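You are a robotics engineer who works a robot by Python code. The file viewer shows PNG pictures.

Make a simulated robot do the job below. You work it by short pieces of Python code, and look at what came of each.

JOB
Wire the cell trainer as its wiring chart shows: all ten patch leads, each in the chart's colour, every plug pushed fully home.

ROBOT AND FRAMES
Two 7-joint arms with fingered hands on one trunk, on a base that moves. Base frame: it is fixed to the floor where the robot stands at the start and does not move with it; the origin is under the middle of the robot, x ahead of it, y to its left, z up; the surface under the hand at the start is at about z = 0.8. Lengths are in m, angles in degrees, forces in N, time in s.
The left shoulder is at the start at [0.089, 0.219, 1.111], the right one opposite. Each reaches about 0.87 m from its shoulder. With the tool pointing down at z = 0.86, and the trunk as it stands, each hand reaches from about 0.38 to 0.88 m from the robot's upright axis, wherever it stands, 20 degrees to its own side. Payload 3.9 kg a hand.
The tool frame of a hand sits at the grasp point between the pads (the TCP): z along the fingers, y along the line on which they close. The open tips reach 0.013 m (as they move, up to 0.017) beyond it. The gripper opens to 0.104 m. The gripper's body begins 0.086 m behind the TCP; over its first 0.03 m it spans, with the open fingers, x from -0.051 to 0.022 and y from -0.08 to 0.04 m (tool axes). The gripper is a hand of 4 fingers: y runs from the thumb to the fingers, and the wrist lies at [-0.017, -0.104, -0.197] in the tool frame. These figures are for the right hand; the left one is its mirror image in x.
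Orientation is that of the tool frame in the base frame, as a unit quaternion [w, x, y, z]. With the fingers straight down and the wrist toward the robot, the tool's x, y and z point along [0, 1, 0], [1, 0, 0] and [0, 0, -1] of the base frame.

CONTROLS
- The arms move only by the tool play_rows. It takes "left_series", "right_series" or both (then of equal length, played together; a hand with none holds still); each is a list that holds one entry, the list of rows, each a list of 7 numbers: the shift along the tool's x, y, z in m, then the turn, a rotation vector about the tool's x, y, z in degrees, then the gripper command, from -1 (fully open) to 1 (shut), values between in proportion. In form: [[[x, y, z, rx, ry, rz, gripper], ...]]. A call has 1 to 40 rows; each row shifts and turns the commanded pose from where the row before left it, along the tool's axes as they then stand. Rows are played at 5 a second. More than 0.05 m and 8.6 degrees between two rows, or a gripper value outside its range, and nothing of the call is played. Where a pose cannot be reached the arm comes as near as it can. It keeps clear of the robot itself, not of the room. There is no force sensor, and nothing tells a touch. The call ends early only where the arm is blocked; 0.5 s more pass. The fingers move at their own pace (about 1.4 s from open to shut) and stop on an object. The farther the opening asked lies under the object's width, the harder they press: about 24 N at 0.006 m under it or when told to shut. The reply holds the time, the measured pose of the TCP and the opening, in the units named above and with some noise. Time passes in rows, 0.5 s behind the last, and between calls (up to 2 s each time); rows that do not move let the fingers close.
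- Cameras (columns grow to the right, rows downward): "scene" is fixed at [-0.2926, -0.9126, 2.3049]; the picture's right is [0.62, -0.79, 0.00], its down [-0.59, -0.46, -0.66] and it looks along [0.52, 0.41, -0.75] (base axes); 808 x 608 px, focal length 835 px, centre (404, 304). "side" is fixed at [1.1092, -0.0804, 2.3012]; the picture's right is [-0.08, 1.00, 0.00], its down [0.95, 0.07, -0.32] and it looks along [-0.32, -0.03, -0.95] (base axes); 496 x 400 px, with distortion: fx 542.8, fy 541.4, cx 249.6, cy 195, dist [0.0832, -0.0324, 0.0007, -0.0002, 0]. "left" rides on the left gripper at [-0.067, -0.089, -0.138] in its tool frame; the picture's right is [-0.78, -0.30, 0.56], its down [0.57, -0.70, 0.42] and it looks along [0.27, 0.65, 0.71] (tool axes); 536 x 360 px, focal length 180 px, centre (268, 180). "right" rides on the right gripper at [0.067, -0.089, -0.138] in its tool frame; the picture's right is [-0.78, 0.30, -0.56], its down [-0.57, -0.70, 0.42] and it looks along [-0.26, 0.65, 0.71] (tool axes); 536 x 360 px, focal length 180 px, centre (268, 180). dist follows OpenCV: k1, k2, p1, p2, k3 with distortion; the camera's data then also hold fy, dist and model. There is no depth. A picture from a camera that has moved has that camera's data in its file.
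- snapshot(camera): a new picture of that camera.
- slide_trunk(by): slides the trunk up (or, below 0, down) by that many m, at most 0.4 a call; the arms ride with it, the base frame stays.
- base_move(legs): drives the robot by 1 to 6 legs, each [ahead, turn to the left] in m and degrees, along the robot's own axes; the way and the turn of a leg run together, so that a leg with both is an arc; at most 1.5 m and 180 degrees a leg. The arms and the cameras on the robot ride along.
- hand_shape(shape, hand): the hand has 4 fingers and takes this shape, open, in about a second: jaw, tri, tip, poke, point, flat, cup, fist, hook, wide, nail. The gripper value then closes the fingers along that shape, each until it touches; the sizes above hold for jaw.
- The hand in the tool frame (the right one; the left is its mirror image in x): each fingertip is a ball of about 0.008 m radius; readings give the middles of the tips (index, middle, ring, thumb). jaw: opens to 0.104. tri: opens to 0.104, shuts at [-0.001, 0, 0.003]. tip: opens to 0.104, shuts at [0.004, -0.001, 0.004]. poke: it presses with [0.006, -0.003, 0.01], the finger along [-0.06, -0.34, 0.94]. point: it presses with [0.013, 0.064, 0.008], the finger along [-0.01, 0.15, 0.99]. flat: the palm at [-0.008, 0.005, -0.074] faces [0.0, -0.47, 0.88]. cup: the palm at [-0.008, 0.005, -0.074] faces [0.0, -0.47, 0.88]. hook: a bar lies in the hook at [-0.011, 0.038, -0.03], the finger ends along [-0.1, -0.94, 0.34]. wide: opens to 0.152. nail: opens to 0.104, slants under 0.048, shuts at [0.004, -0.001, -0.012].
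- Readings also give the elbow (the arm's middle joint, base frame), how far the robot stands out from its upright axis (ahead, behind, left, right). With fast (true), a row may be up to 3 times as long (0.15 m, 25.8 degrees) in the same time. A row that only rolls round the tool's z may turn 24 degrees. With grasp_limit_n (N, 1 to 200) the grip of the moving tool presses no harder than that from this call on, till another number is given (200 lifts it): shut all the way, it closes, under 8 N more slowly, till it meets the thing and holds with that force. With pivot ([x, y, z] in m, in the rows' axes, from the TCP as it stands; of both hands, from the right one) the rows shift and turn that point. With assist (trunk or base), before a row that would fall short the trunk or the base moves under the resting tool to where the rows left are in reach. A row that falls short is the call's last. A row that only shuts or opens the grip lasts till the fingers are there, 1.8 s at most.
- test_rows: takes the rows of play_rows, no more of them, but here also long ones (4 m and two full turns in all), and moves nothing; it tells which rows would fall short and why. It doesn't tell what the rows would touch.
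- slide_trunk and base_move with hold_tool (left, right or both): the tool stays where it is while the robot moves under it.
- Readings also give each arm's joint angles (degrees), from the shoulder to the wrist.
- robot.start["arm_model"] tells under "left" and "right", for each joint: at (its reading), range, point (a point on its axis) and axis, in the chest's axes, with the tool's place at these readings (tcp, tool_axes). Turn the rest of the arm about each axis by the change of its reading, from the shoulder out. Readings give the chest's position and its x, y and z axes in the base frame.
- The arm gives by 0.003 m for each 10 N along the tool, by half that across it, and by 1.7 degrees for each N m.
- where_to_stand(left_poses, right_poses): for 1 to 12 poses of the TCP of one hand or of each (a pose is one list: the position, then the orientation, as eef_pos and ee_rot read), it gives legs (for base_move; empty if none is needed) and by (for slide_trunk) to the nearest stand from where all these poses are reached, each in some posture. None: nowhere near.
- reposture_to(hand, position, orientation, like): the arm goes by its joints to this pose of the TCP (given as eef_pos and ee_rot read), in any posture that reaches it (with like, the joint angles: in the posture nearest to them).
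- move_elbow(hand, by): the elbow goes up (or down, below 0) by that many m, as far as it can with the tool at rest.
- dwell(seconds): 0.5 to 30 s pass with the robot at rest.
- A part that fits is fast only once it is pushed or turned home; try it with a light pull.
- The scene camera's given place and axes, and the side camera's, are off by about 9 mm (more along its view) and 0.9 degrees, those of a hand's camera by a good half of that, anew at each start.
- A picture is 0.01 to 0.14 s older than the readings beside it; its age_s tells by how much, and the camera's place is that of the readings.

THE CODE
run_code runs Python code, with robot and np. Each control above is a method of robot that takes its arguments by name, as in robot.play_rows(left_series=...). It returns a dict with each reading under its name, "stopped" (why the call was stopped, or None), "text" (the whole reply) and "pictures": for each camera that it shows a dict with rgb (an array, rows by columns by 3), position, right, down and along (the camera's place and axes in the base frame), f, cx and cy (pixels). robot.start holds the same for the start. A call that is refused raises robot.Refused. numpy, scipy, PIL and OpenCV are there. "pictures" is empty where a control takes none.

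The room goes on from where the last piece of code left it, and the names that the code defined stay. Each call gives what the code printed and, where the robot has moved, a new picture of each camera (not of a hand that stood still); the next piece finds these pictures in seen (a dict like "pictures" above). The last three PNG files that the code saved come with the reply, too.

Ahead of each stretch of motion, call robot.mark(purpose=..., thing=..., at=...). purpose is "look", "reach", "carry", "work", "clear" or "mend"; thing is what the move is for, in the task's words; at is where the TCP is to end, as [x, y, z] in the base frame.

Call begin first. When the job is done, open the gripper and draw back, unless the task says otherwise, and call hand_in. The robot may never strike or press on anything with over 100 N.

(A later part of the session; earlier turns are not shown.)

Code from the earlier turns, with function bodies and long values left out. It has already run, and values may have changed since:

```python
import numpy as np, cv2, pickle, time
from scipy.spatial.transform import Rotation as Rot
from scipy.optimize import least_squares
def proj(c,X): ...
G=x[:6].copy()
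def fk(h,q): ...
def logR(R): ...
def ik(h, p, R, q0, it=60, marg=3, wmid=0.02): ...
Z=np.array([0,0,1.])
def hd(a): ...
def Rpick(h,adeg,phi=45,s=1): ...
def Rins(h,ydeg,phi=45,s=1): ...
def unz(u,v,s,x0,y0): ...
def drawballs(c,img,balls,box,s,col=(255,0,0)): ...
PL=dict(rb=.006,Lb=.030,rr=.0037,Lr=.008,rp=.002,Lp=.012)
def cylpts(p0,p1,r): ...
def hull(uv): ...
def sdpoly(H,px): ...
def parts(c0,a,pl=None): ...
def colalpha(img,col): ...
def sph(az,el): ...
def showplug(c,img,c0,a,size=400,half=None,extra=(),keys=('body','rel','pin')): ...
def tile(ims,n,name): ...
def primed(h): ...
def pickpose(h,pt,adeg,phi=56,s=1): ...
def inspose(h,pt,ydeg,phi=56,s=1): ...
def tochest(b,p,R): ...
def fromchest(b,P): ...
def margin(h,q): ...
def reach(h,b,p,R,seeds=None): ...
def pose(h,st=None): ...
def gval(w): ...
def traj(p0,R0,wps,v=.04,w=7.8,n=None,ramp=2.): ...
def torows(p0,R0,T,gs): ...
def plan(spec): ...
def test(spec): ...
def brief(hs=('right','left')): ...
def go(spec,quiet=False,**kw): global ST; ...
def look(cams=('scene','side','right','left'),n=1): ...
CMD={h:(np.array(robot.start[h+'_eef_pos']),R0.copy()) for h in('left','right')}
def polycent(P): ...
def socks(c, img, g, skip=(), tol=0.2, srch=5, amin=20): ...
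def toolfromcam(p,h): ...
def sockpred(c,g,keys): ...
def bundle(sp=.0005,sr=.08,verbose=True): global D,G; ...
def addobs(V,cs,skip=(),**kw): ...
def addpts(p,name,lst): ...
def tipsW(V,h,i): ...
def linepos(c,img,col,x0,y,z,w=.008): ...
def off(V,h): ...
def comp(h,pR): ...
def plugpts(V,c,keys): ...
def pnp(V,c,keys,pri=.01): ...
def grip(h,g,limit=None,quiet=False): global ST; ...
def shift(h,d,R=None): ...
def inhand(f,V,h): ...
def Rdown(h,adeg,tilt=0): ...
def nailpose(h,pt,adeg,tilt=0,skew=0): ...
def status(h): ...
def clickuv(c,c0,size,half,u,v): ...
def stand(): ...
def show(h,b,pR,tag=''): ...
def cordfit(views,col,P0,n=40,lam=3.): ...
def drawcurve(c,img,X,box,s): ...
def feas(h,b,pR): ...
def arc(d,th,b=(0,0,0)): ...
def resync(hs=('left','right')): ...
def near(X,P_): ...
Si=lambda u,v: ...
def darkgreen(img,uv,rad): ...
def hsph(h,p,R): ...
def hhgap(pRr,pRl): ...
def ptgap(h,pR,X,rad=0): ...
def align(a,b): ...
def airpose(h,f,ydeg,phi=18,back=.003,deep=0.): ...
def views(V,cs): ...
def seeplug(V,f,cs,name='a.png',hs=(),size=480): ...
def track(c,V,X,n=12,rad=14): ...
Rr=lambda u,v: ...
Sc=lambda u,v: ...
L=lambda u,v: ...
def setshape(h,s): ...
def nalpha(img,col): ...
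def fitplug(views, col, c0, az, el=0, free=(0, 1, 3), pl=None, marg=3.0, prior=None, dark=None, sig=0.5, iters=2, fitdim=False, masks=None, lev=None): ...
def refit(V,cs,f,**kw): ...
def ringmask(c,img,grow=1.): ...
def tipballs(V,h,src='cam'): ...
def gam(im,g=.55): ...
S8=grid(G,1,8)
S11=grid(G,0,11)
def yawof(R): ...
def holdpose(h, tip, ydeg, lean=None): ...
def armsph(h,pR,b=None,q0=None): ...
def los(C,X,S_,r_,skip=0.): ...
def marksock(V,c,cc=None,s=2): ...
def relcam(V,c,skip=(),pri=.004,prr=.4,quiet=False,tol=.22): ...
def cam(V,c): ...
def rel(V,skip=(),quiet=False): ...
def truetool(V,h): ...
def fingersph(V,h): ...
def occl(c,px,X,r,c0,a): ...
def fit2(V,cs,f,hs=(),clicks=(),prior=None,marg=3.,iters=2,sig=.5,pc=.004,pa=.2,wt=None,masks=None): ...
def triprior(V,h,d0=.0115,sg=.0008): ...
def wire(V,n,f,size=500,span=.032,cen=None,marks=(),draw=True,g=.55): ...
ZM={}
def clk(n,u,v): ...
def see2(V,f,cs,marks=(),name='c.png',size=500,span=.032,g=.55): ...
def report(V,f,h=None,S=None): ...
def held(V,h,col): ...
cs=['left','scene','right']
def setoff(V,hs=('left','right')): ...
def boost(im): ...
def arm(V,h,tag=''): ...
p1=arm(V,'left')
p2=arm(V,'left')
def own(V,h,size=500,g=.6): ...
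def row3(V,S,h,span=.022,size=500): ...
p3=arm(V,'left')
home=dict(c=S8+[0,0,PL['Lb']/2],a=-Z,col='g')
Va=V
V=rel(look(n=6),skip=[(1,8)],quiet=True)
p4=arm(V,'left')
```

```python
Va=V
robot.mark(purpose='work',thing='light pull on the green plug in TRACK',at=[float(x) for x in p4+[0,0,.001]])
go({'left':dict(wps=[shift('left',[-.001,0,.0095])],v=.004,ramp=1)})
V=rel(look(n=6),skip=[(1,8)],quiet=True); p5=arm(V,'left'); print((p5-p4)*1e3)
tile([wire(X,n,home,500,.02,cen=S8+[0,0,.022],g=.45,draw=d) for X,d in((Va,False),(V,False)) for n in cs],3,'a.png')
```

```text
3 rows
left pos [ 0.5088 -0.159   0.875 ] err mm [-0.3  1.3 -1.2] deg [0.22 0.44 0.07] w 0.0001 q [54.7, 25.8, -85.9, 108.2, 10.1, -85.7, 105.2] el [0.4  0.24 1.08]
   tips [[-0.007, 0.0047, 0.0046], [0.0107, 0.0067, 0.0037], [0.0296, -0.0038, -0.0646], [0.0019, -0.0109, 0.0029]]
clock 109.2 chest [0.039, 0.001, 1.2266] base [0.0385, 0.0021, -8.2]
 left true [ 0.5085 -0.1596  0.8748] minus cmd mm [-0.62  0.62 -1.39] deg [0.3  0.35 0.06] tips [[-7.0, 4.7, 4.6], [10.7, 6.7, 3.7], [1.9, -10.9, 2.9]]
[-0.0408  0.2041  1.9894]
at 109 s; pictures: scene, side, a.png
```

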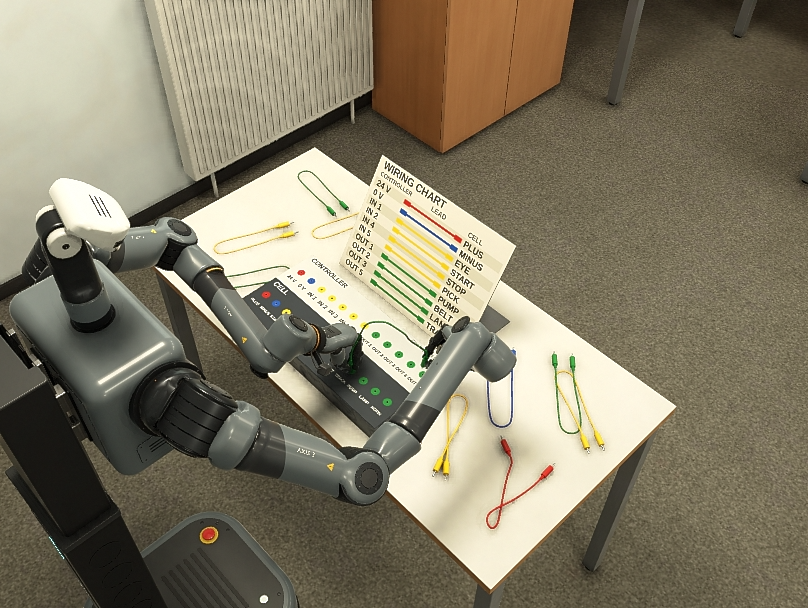

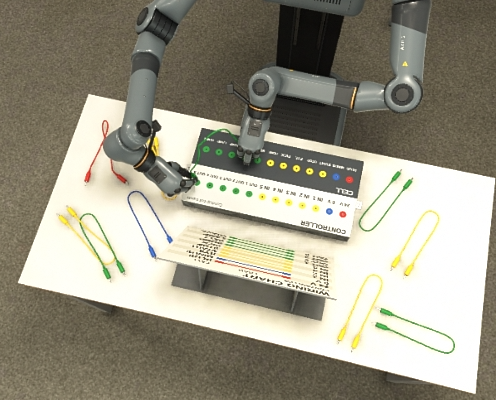

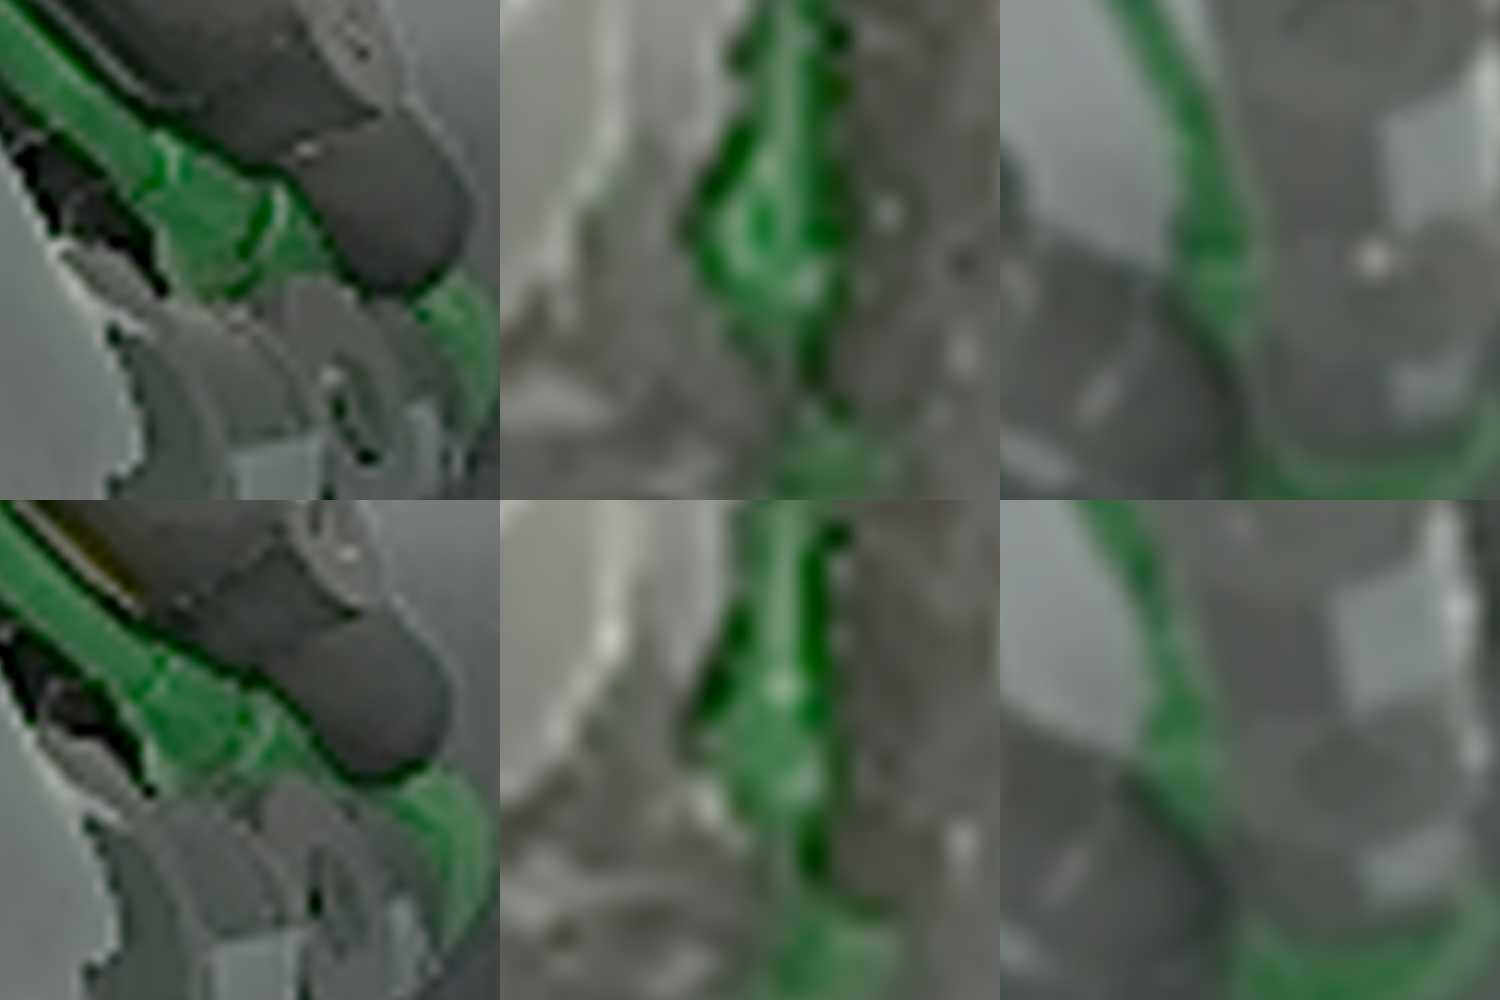

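```python
src=open('lib9.py').read()
src=src.replace("half=max(10,int(span/d*c['f'])); s=size/(2*half)","half=max(8,span/d*c['f']); s=size/(2*half)").replace("x0,y0=int(uv[0])-half,int(uv[1])-half; M=","x0,y0=uv[0]+.5-half,uv[1]+.5-half; M=")
open('lib9.py','w').write(src); exec(src)
tile([boost(wire(X,'left',home,500,.012,cen=S8+[0,0,.0272],g=.6,draw=d)) for d in (False,True) for X in(Va,V)],2,'a.png')
tile([boost(wire(X,'right',home,500,.016,cen=S8+[0,0,.0272],g=.6,draw=d)) for d in (False,True) for X in(Va,V)],2,'b.png')
```

```text
at 109 s; pictures: a.png, b.png
```

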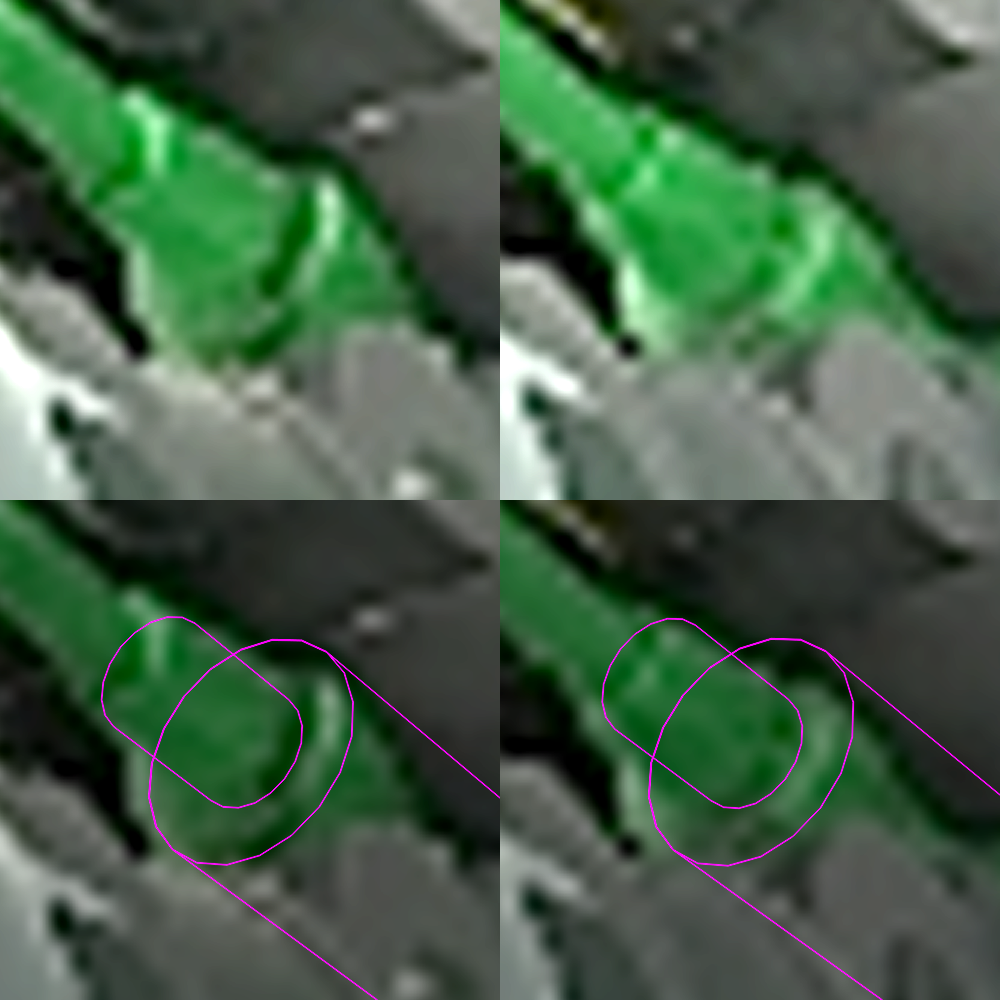

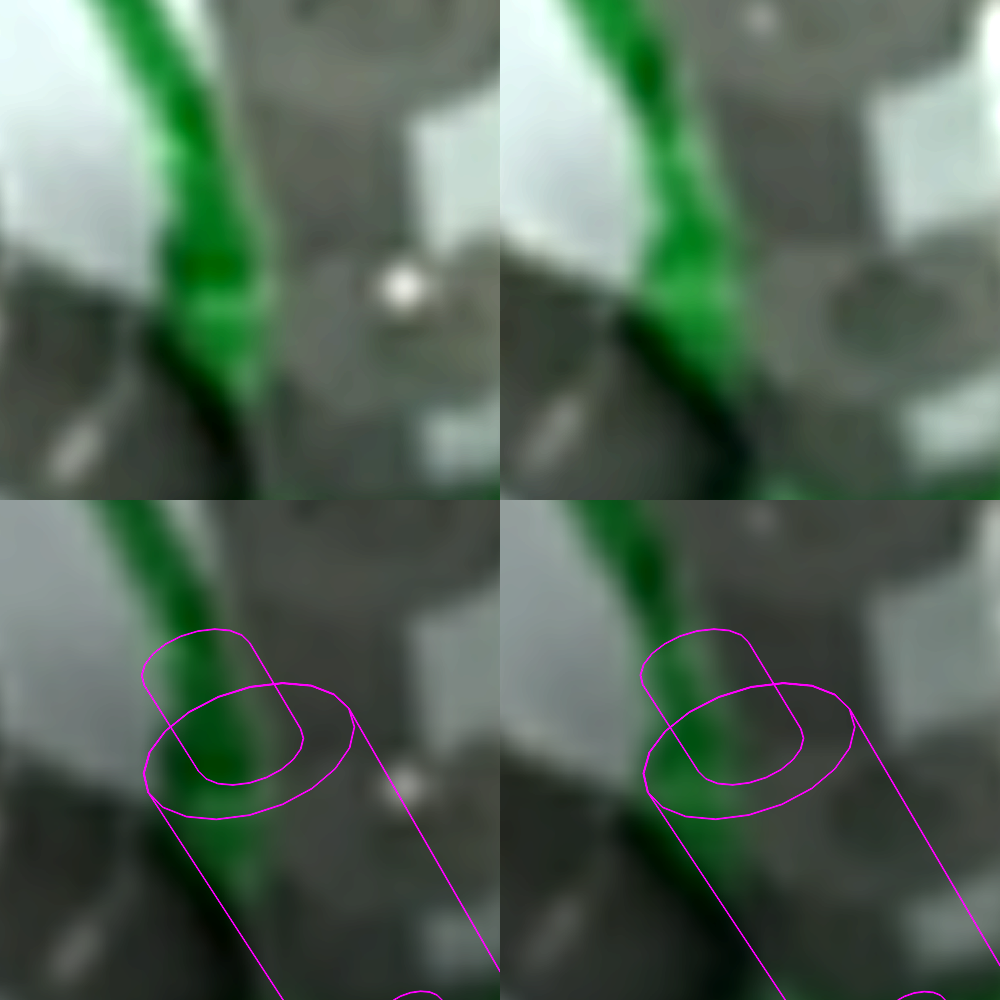

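```python
Va=V
go({'left':dict(wps=[shift('left',[0,0,.0025])],v=.003,ramp=1)})
V=rel(look(n=6),skip=[(1,8)]); p6=arm(V,'left'); print((p6-p5)*1e3)
tile([boost(wire(X,n,home,450,sp,cen=S8+[0,0,.0272],g=.6,draw=True)) for X in(Va,V) for n,sp in (('left',.014),('right',.018),('scene',.02))],3,'a.png')
```

```text
1 rows
left pos [ 0.5077 -0.1593  0.8813] err mm [-1.4  1.   2.6] deg [ 0.2  -0.05 -0.07] w 0.0001 q [54.9, 25.9, -85.4, 108.8, 10.2, -86.4, 105.0] el [0.4  0.23 1.08]
   tips [[-0.007, 0.0047, 0.0046], [0.0107, 0.0067, 0.0037], [0.0296, -0.0038, -0.0646], [0.0019, -0.0109, 0.0029]]
clock 110.7 chest [0.0378, 0.0025, 1.226] base [0.0385, 0.0021, -8.2]
left n 12 dt [-1.16 -0.42 -1.33] dr [-0.04  0.02 -0.03] sd [0.16 0.18 0.2 ] rms 0.51
right n 7 dt [ 0.32 -1.27 -0.13] dr [-0.04  0.02  0.03] sd [0.29 0.28 0.31] rms 1.0
 left true [ 0.5077 -0.1593  0.8809] minus cmd mm [-1.37  0.94  2.25] deg [ 0.34 -0.07  0.05] tips [[-7.0, 4.7, 4.6], [10.7, 6.7, 3.7], [1.9, -10.9, 2.9]]
[-0.7488  0.3235  6.1389]
at 111 s; pictures: scene, left, side, a.png
```

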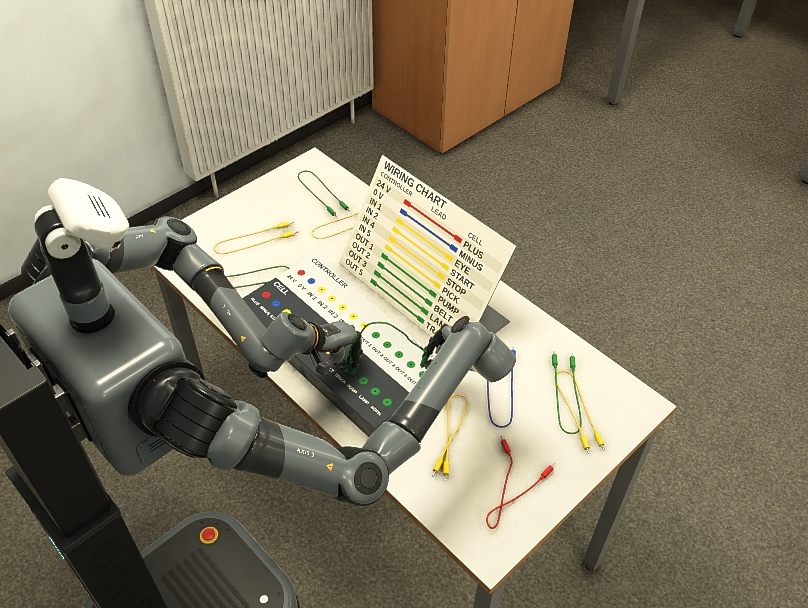

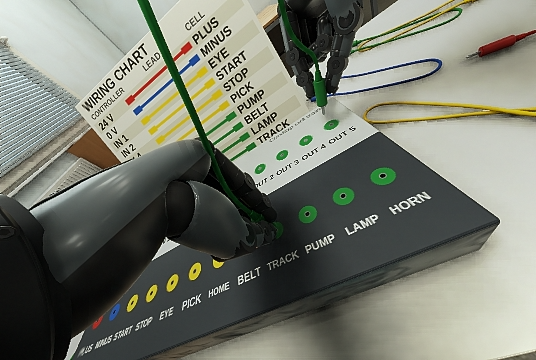

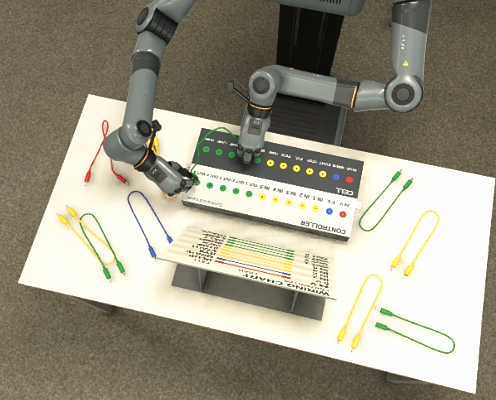

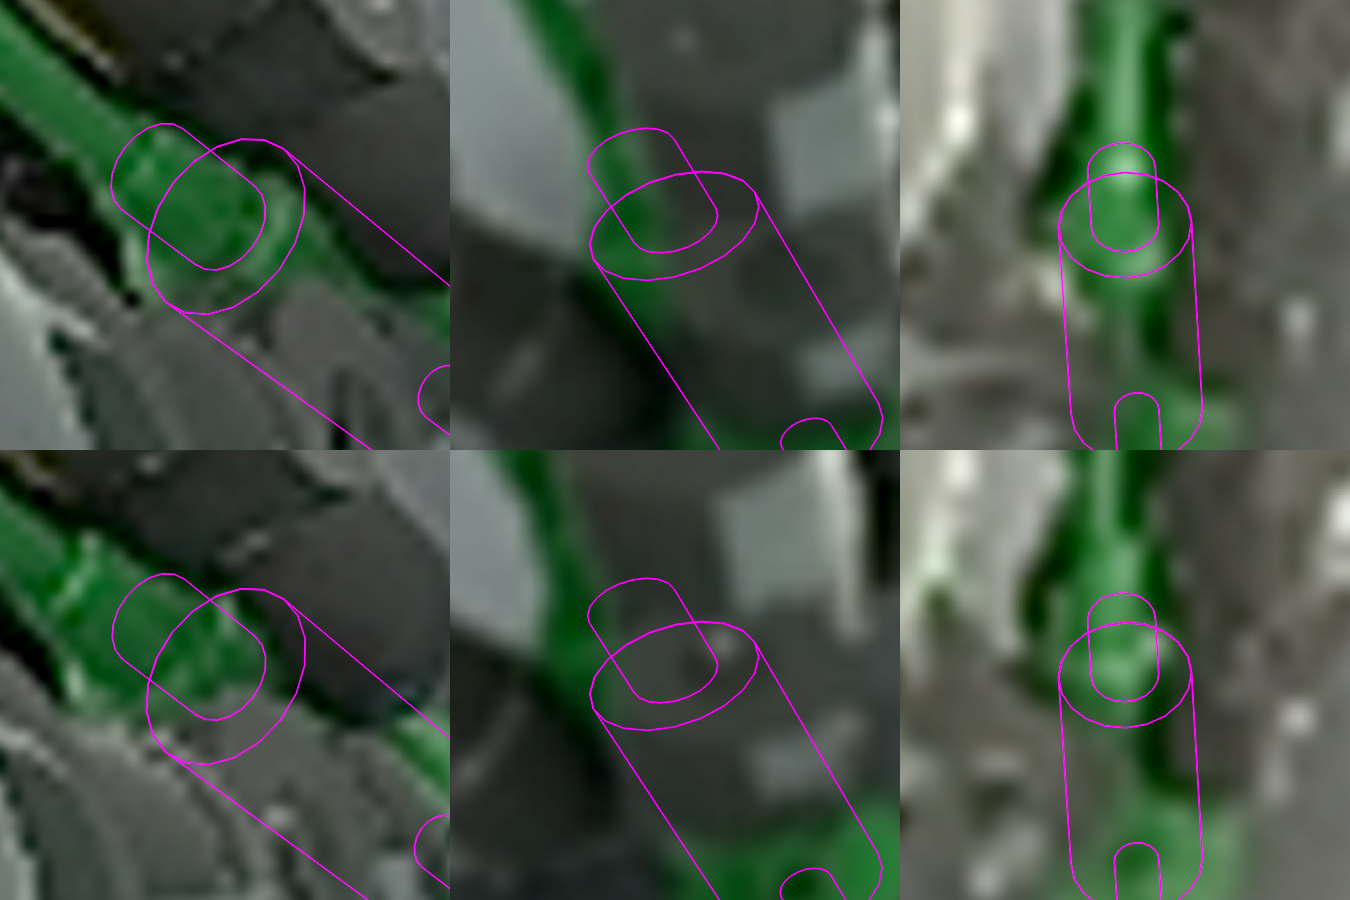

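```python
robot.mark(purpose='mend',thing='green plug freed by the pull: lift clear and press home again in TRACK',at=[.5084,-.1598,.873])
go({'left':dict(wps=[shift('left',[0,.0003,.0115])],v=.005,ramp=1)})
V=rel(look(n=6),skip=[(1,8)]); p7=arm(V,'left')
ims=[boost(wire(V,n,home,500,.016,cen=S8+[0,0,.010],draw=False,g=.7)) for n in cs]; tile(ims,3,'a.png')
for n in cs: print(n,proj(cam(V,n),S8)*ZM[n][0,0]+ZM[n][:,2],'vertical',(proj(cam(V,n),S8+[0,0,.003])*ZM[n][0,0]+ZM[n][:,2]))
```

```text
3 rows
left pos [ 0.5082 -0.1584  0.8912] err mm [-0.9  1.6  1. ] deg [0.21 0.28 0.07] w 0.0001 q [55.2, 26.3, -84.4, 110.0, 11.0, -87.4, 104.2] el [0.4  0.24 1.08]
   tips [[-0.007, 0.0047, 0.0046], [0.0107, 0.0067, 0.0037], [0.0296, -0.0038, -0.0646], [-0.0002, -0.01, 0.0038]]
clock 112.6 chest [0.038, 0.0023, 1.226] base [0.0385, 0.0021, -8.2]
left n 13 dt [ 0.36 -0.27  0.4 ] dr [-0.01  0.03  0.07] sd [0.18 0.17 0.21] rms 0.6
right n 13 dt [-0.11 -1.25 -0.22] dr [-0.05 -0.01 -0.1 ] sd [0.29 0.19 0.32] rms 5.74
 left true [ 0.5082 -0.159   0.8902] minus cmd mm [-0.88  0.99  0.02] deg [ 0.36  0.07 -0.08] tips [[-7.0, 4.7, 4.6], [10.7, 6.7, 3.7], [-0.2, -10.0, 3.8]]
left [323.5155 307.4355] vertical [301.8308 290.4619]
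scene [255.0181 337.2641] vertical [253.3674 311.0109]
right [309.7872 346.6149] vertical [292.0733 318.0801]
at 113 s; pictures: scene, left, side, a.png
```

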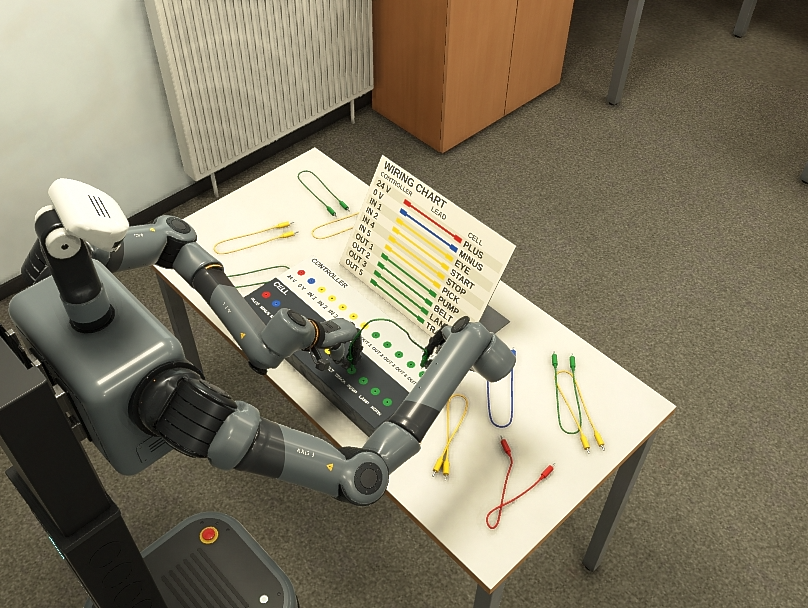

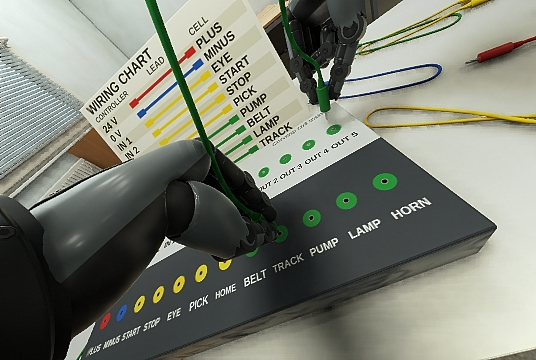

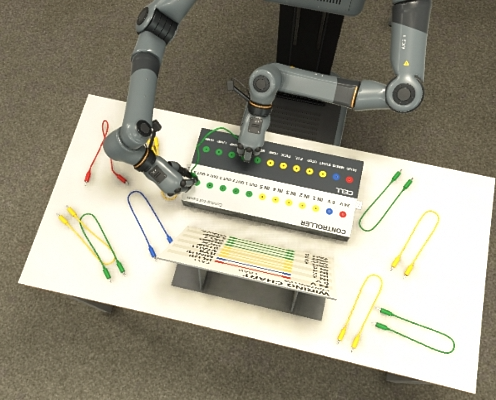

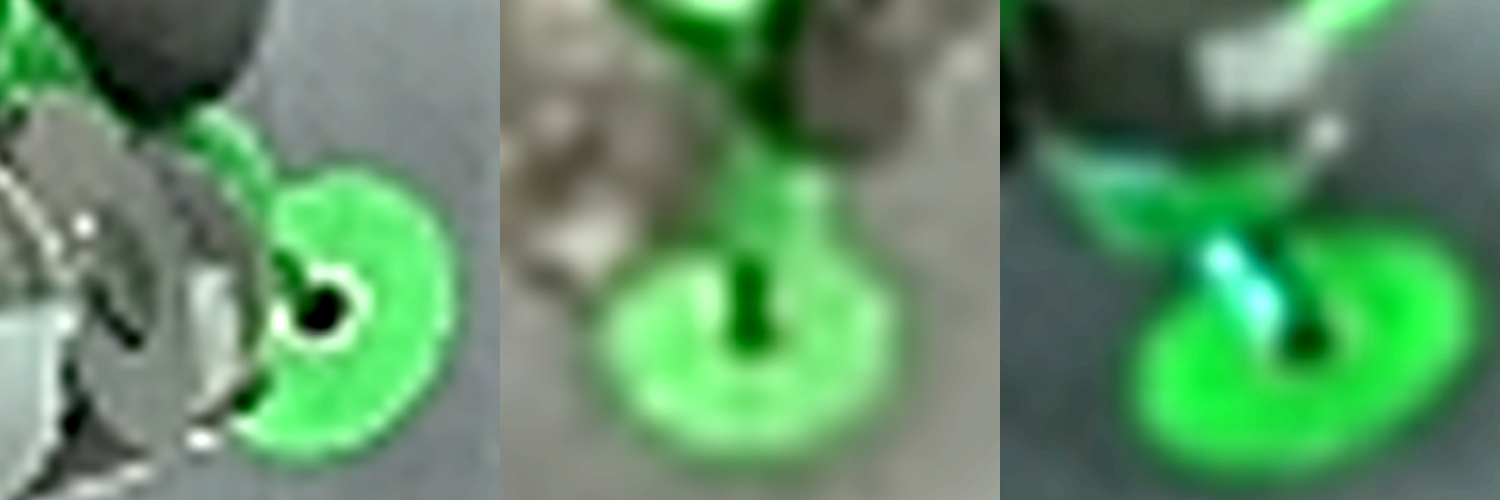

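```python
z=CMD['left'][0][2]
go({'left':dict(wps=[shift('left',[.0005,-.0003,-.007]),shift('left',[.0005,-.0003,.8668-z])],v=.004,ramp=1)})
V=rel(look(n=6),skip=[(1,8)],quiet=True); p8=arm(V,'left'); Va=V
tile([boost(wire(X,n,home,450,sp,cen=S8+[0,0,.0272],g=.6,draw=True)) for X in(V,) for n,sp in (('left',.014),('right',.018),('scene',.02))],3,'a.png')
```

```text
6 rows
left pos [ 0.5085 -0.1587  0.8742] err mm [-1.1  1.6  7.4] deg [ 0.11 -0.29 -0.06] w 0.0008 q [54.6, 25.5, -86.4, 107.3, 9.3, -85.2, 105.6] el [0.4  0.23 1.08]
   tips [[-0.0075, 0.0044, 0.0043], [0.011, 0.0078, 0.0028], [0.0296, -0.0038, -0.0646], [0.0003, -0.0099, 0.0027]]
clock 114.1 chest [0.0369, 0.0025, 1.2273] base [0.0385, 0.0021, -8.2]
 left true [ 0.5086 -0.1597  0.8729] minus cmd mm [-1.01  0.59  6.09] deg [ 0.19 -0.25 -0.03] tips [[-7.5, 4.4, 4.3], [11.0, 7.8, 2.8], [0.3, -9.9, 2.7]]
at 114 s; pictures: scene, left, side, a.png
```

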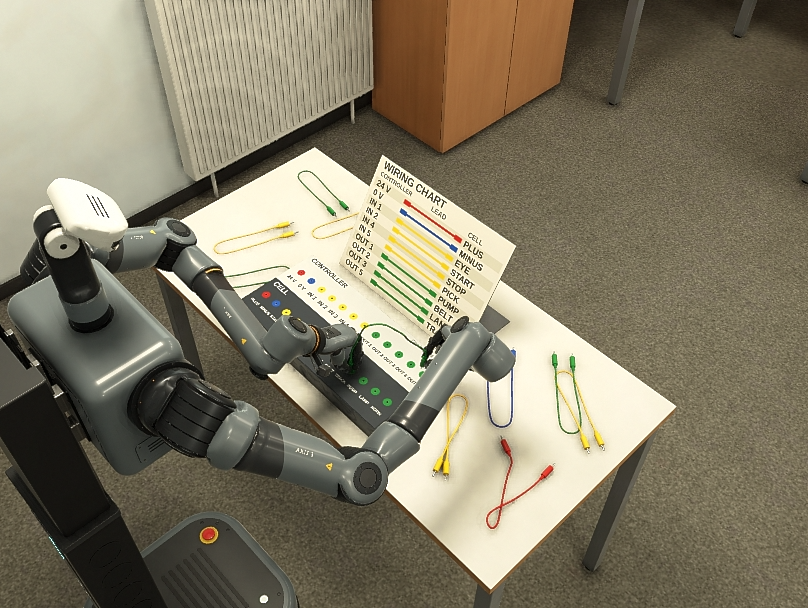

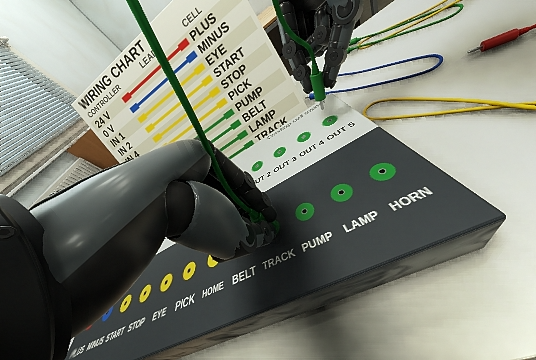

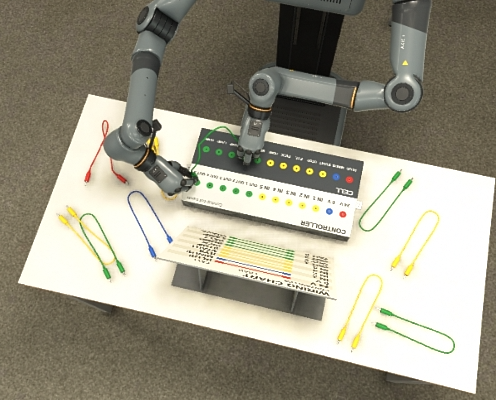

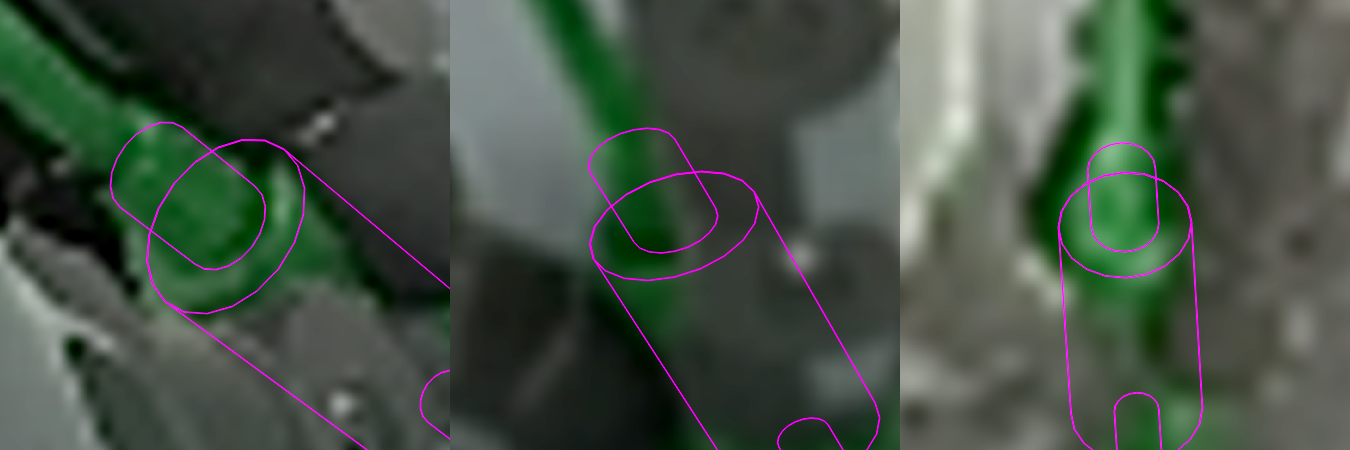

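```python
robot.mark(purpose='work',thing='light pull on the green plug in TRACK',at=[float(x) for x in p8+[0,0,.002]])
go({'left':dict(wps=[shift('left',[-.0005,0,.0091])],v=.004,ramp=1)})
V=rel(look(n=6),skip=[(1,8)],quiet=True); p9=arm(V,'left'); print((p9-p8)*1e3)
tile([boost(wire(X,n,home,450,sp,cen=S8+[0,0,.0272],g=.6,draw=True)) for X in(Va,V) for n,sp in (('left',.014),('right',.018),('scene',.02))],3,'a.png')
```

```text
3 rows
left pos [ 0.5092 -0.1605  0.8751] err mm [ 0.1 -0.2 -0.8] deg [0.38 0.27 0.01] w 0.0001 q [54.6, 25.5, -85.9, 107.6, 10.0, -85.6, 105.1] el [0.4  0.23 1.08]
   tips [[-0.0069, 0.0044, 0.0035], [0.011, 0.0078, 0.0028], [0.0296, -0.0038, -0.0646], [0.0003, -0.0099, 0.0027]]
clock 115.2 chest [0.0373, 0.0017, 1.2271] base [0.0385, 0.0021, -8.2]
 left true [ 0.5087 -0.1598  0.8737] minus cmd mm [-0.41  0.48 -2.23] deg [ 0.47  0.23 -0.03] tips [[-6.9, 4.4, 3.5], [11.0, 7.8, 2.8], [0.3, -9.9, 2.7]]
[ 0.0905 -0.1057  0.7792]
at 115 s; pictures: scene, side, a.png
```

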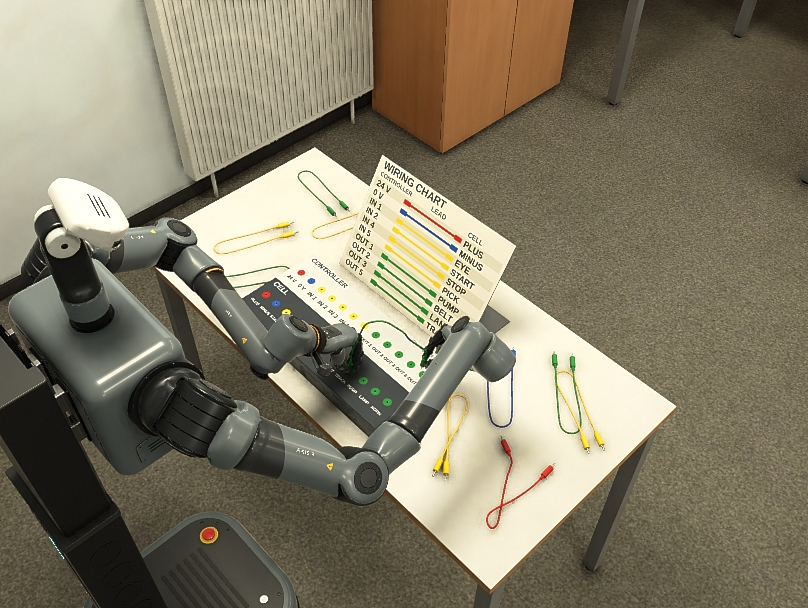

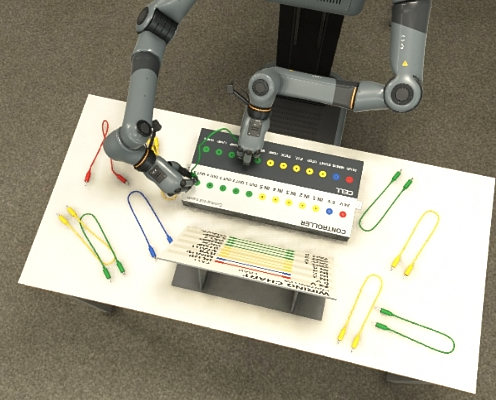

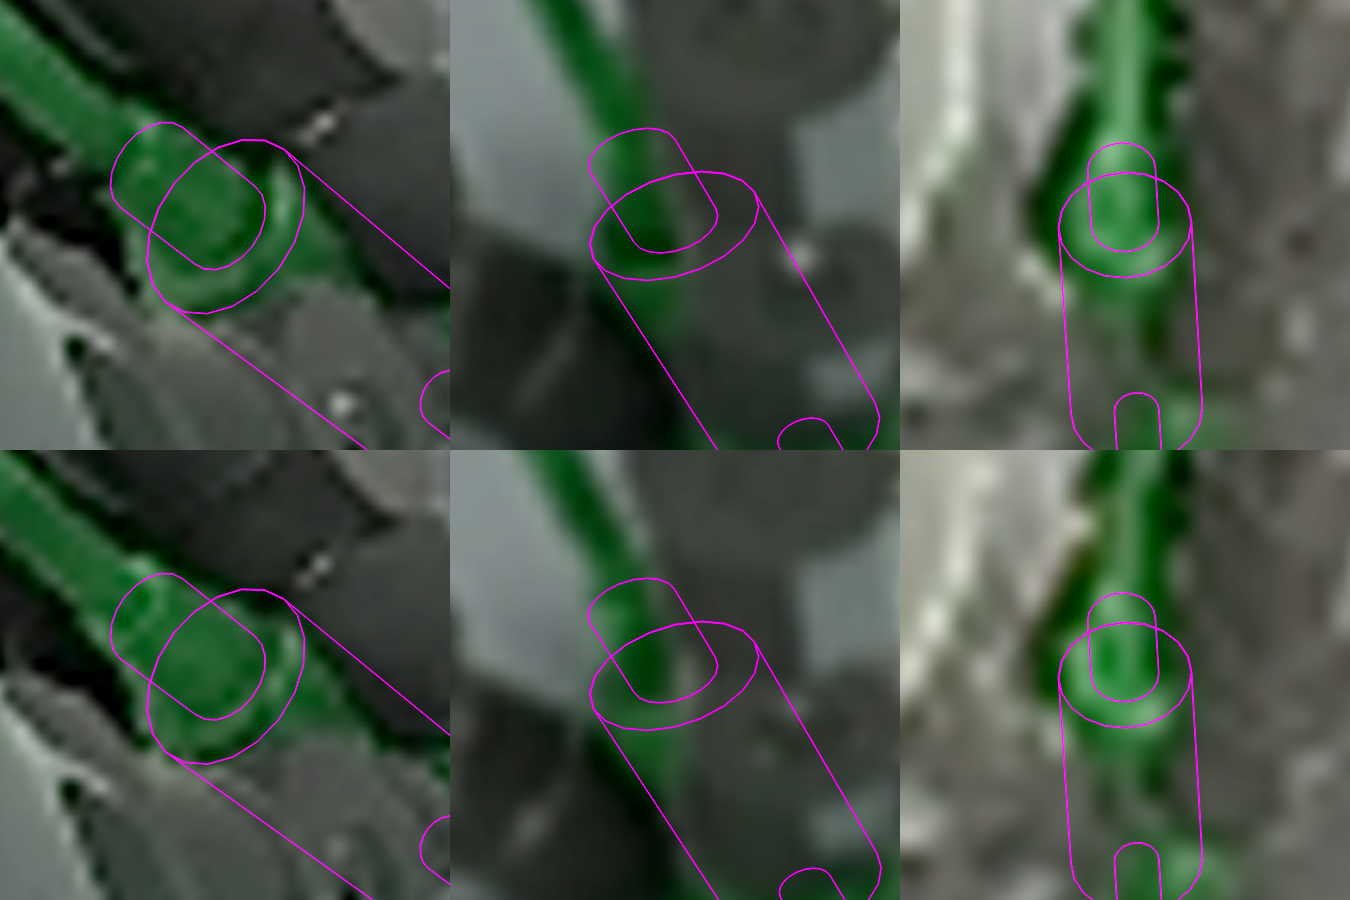

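```python
DONE={(1,8):'g'}
fR=fit2(V,['left','right'],held(V,'right','g'),hs=['right'],pa=.3); report(V,fR,'right',S11)
setoff(V,['right'])
PRt=holdpose('right',S11+[0,0,.004],35)
robot.mark(purpose='carry',thing='green plug over OUT 5 (left hand lets go)',at=[float(x) for x in PRt[0]])
go({'right':dict(wps=[comp('right',PRt)],v=.006,w=4),'left':dict(wps=[shift('left',[0,0,-.001])],g=gval(.026),gr=(0,1e-3))})
V=rel(look(n=6),skip=[(1,8),(0,11)])
fR=fit2(V,['left','right'],held(V,'right','g'),hs=['right'],pa=.3); report(V,fR,'right',S11)
see2(V,fR,['right','scene','left'],[S11],span=.028,g=.8)
```

```text
c [ 0.598  -0.2883  0.9016] lean(deg x,y) [-0.5 10.3] sd [0.39 0.3  0.25] rms 0.23
   tip-socket mm [-0.85  3.51 21.92]
   in hand c [ 6.8 -3.2  9.9] a [-0.386  0.05   0.921] tips along [ -4.5 -54.9  -4.8] dist [10.3 42.6 14.1]
4 rows
right pos [ 0.6066 -0.2921  0.8914] err mm [ 1.3 -0.8  1.2] deg [ 0.04 -0.07  0.18] w 0.0048 q [32.3, 40.6, -20.1, 81.8, 80.1, -75.8, -16.6] el [ 0.23 -0.42  1.06]
   tips [[0.0066, 0.0066, 0.0043], [-0.011, -0.0015, -0.0573], [-0.0293, -0.0039, -0.065], [-0.0009, -0.0122, 0.002]]
left pos [ 0.508  -0.1604  0.8759] err mm [-1.1 -0.1  1. ] deg [ 0.3   0.19 -0.08] w 0.0259 q [54.5, 25.6, -85.8, 107.9, 9.8, -85.7, 105.2] el [0.4  0.23 1.08]
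   tips [[-0.0087, 0.0215, 0.0035], [0.0112, 0.0205, 0.0044], [0.0305, -0.0055, -0.0555], [0.0001, -0.0222, 0.003]]
clock 116.5 chest [0.0371, 0.0015, 1.2272] base [0.0385, 0.0021, -8.2]
left n 11 dt [-0.99 -0.74  0.08] dr [-0.01  0.04  0.01] sd [0.18 0.16 0.22] rms 1.85
right n 9 dt [0.94 0.24 0.16] dr [0.03 0.02 0.04] sd [0.25 0.17 0.35] rms 4.87
c [ 0.5989 -0.2865  0.8849] lean(deg x,y) [-1.   1.5] sd [0.59 0.32 0.33] rms 0.21
   tip-socket mm [-0.13  1.14  4.76]
   in hand c [ 6.5 -3.   9.9] a [-0.361  0.048  0.932] tips along [ -4.8 -56.2  -5.1] dist [10.  40.8 13.3]
at 117 s; pictures: scene, right, left, side, c.png
```

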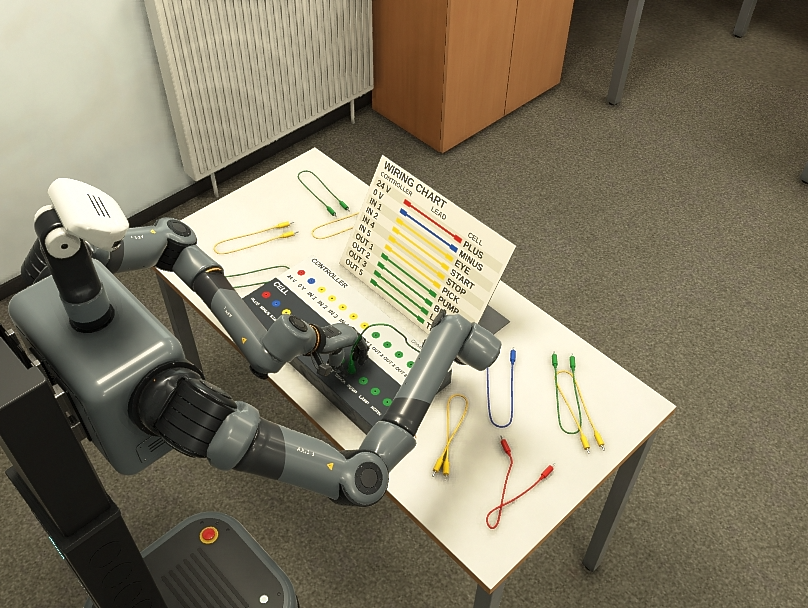

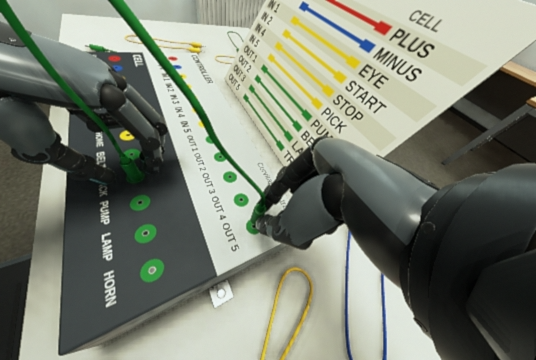

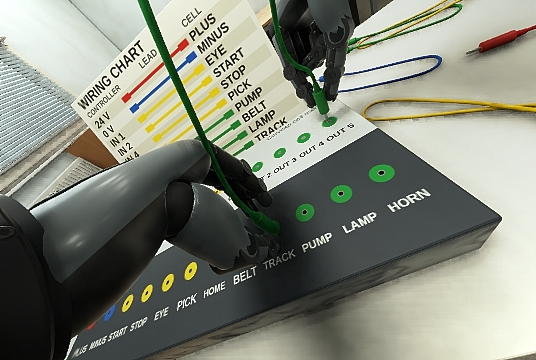

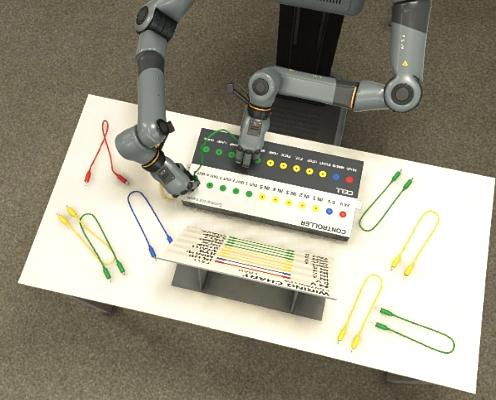

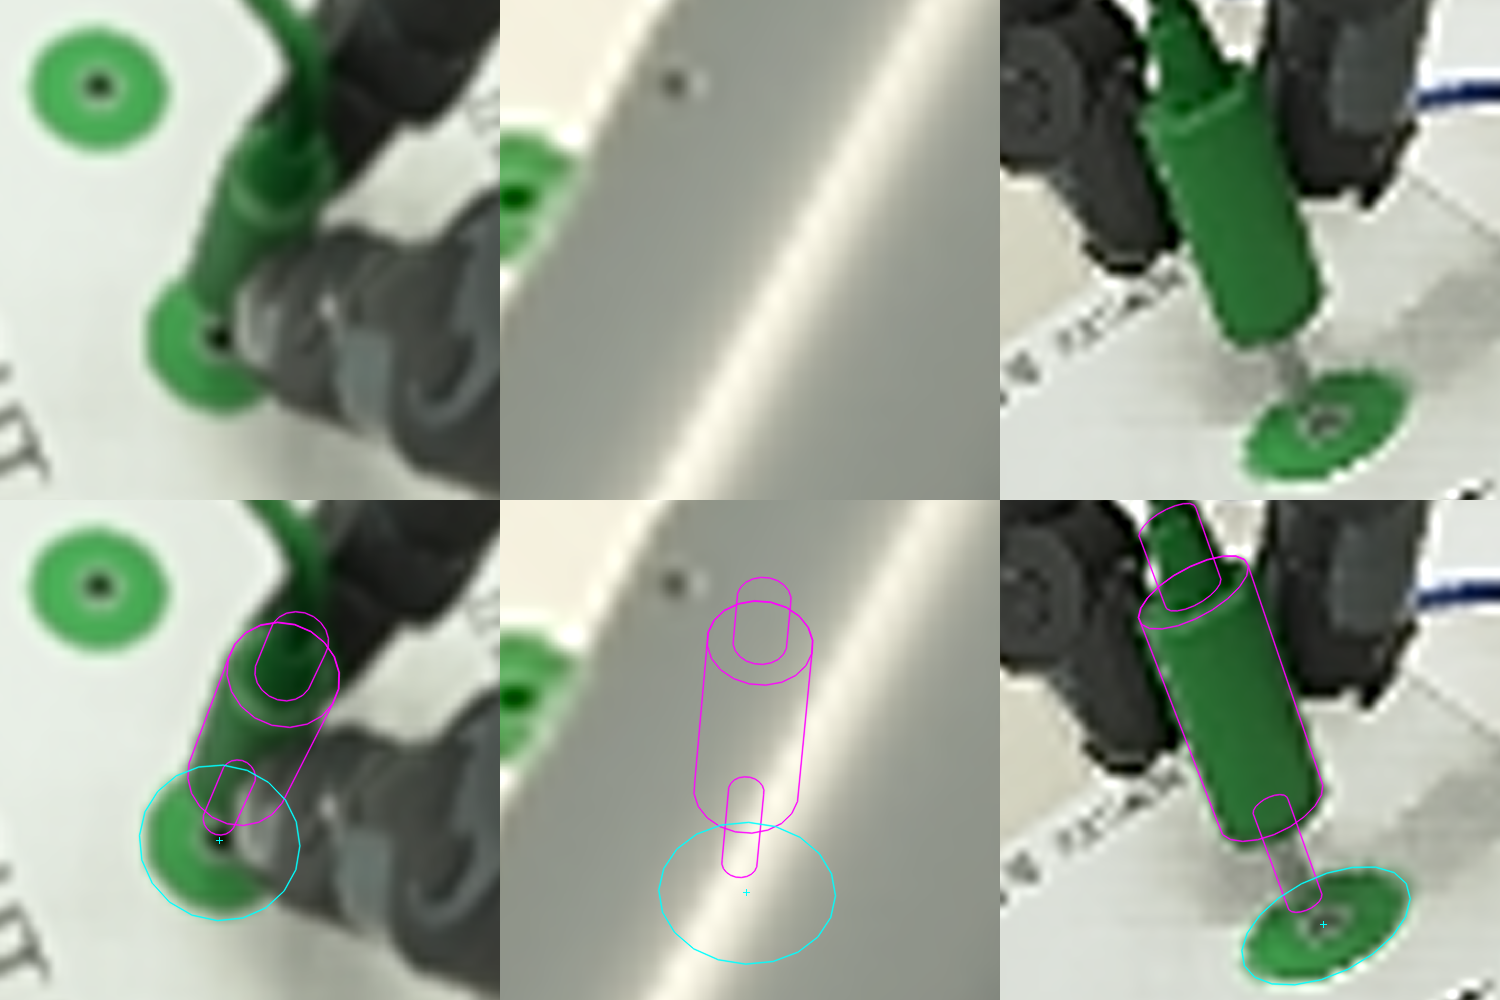

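```python
def relcam(V,c,skip=(),pri=.002,prr=.06,quiet=False,tol=.22):
    c0=cam(V,c); cc=c0; skip=list(skip)+list(DONE)
    def mk(x):
        cc=dict(c0); cc['t']=c0['t']+x[:3]; cc['R']=Rot.from_rotvec(x[3:]).as_matrix()@c0['R']; return cc
    ob=socks(cc,V[c]['rgbf'],G,skip,tol=tol,srch=5)
    if not ob: print(c,'no sockets'); return c0
    while True:
        uv=np.array([v[0] for v in ob.values()])
        s=least_squares(lambda x:np.r_[((sockpred(mk(x),G,list(ob))-uv)/.12).ravel(),x[:3]/pri,x[3:]/np.radians(prr)],np.zeros(6),x_scale=.001,loss='cauchy',f_scale=1.5); cc=mk(s.x)
        e=np.linalg.norm(sockpred(cc,G,list(ob))-uv,axis=1)
        if e.max()<.33 or len(ob)<=3: break
        ob.pop(list(ob)[e.argmax()])
    sd=np.sqrt(np.diag(np.linalg.inv(s.jac.T@s.jac)))
    if not quiet: print(c,'n',len(ob),'dt',(s.x[:3]*1e3).round(2),'dr',np.degrees(s.x[3:]).round(2),'sd',(sd[:3]*1e3).round(2),'max px',e.max().round(2))
    return cc
rel(V,skip=[(0,11)])
fR=fit2(V,['left','right'],fR,hs=['right'],pa=.3); report(V,fR,'right',S11)
q0=arm(V,'right'); d=S11-fR['tip']
robot.mark(purpose='work',thing='green plug into OUT 5',at=[float(x) for x in q0+d-[0,0,.0135]])
go({'right':dict(wps=[shift('right',[d[0],d[1],-.002]),shift('right',[d[0],d[1],d[2]-.004])],v=.002,ramp=1)})
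V=rel(look(n=6),skip=[(0,11)]); q1=arm(V,'right'); print((q1-q0)*1e3)
fR=fit2(V,['left','right'],held(V,'right','g'),hs=['right'],pa=.3); report(V,fR,'right',S11)
see2(V,fR,['right','left'],[S11],span=.028,g=.8)
```

```text
left n 10 dt [-0.99 -0.81  0.05] dr [-0.    0.04  0.03] sd [0.18 0.18 0.22] max px 0.15
right n 6 dt [0.83 0.22 0.04] dr [0.04 0.01 0.  ] sd [0.25 0.18 0.34] max px 0.22
c [ 0.599  -0.2865  0.8849] lean(deg x,y) [-0.7  1.4] sd [0.57 0.32 0.33] rms 0.21
   tip-socket mm [0.04 1.13 4.71]
   in hand c [ 6.5 -2.9  9.8] a [-0.364  0.052  0.93 ] tips along [ -4.7 -56.   -5.1] dist [ 9.9 41.  13.3]
 right true [ 0.6072 -0.2927  0.8912] minus cmd mm [ 1.84 -1.4   0.99] deg [ 0.02 -0.2  -0.  ] tips [[6.6, 6.6, 4.3], [-11.0, -1.5, -57.3], [-0.9, -12.2, 2.0]]
5 rows
right pos [ 0.6056 -0.2935  0.8821] err mm [ 0.3 -1.1  0.6] deg [ 0.13 -0.09  0.01] w 0.0003 q [32.0, 40.2, -20.3, 80.9, 80.0, -75.2, -17.6] el [ 0.23 -0.41  1.06]
   tips [[0.0064, 0.0041, 0.0038], [-0.0111, -0.0029, -0.046], [-0.03, -0.0072, -0.0543], [-0.0006, -0.0079, 0.0025]]
clock 118.2 chest [0.0372, 0.0015, 1.2272] base [0.0385, 0.0021, -8.2]
left n 10 dt [-1.06 -0.73  0.07] dr [-0.    0.03  0.03] sd [0.17 0.18 0.22] max px 0.14
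right n 14 dt [0.67 0.32 1.49] dr [ 0.03  0.01 -0.  ] sd [0.23 0.13 0.23] max px 0.21
 right true [ 0.6062 -0.2939  0.8823] minus cmd mm [ 0.95 -1.51  0.73] deg [ 0.09 -0.15 -0.1 ] tips [[6.4, 4.1, 3.8], [-11.1, -2.9, -46.0], [-0.6, -7.9, 2.5]]
[-0.9286 -1.2362 -8.9699]
c [ 0.5869 -0.3052  0.8716] lean(deg x,y) [ 5.3 25.3] sd [ 8.33 10.07  5.75] rms 0.11
   tip-socket mm [-9.2  -6.31 -5.69]
   in hand c [ -3.  -21.8  11.5] a [-0.057  0.369  0.928] tips along [  1.9 -45.9  -3.4] dist [28.5 40.2 16.4]
at 119 s; pictures: scene, right, side, c.png
```

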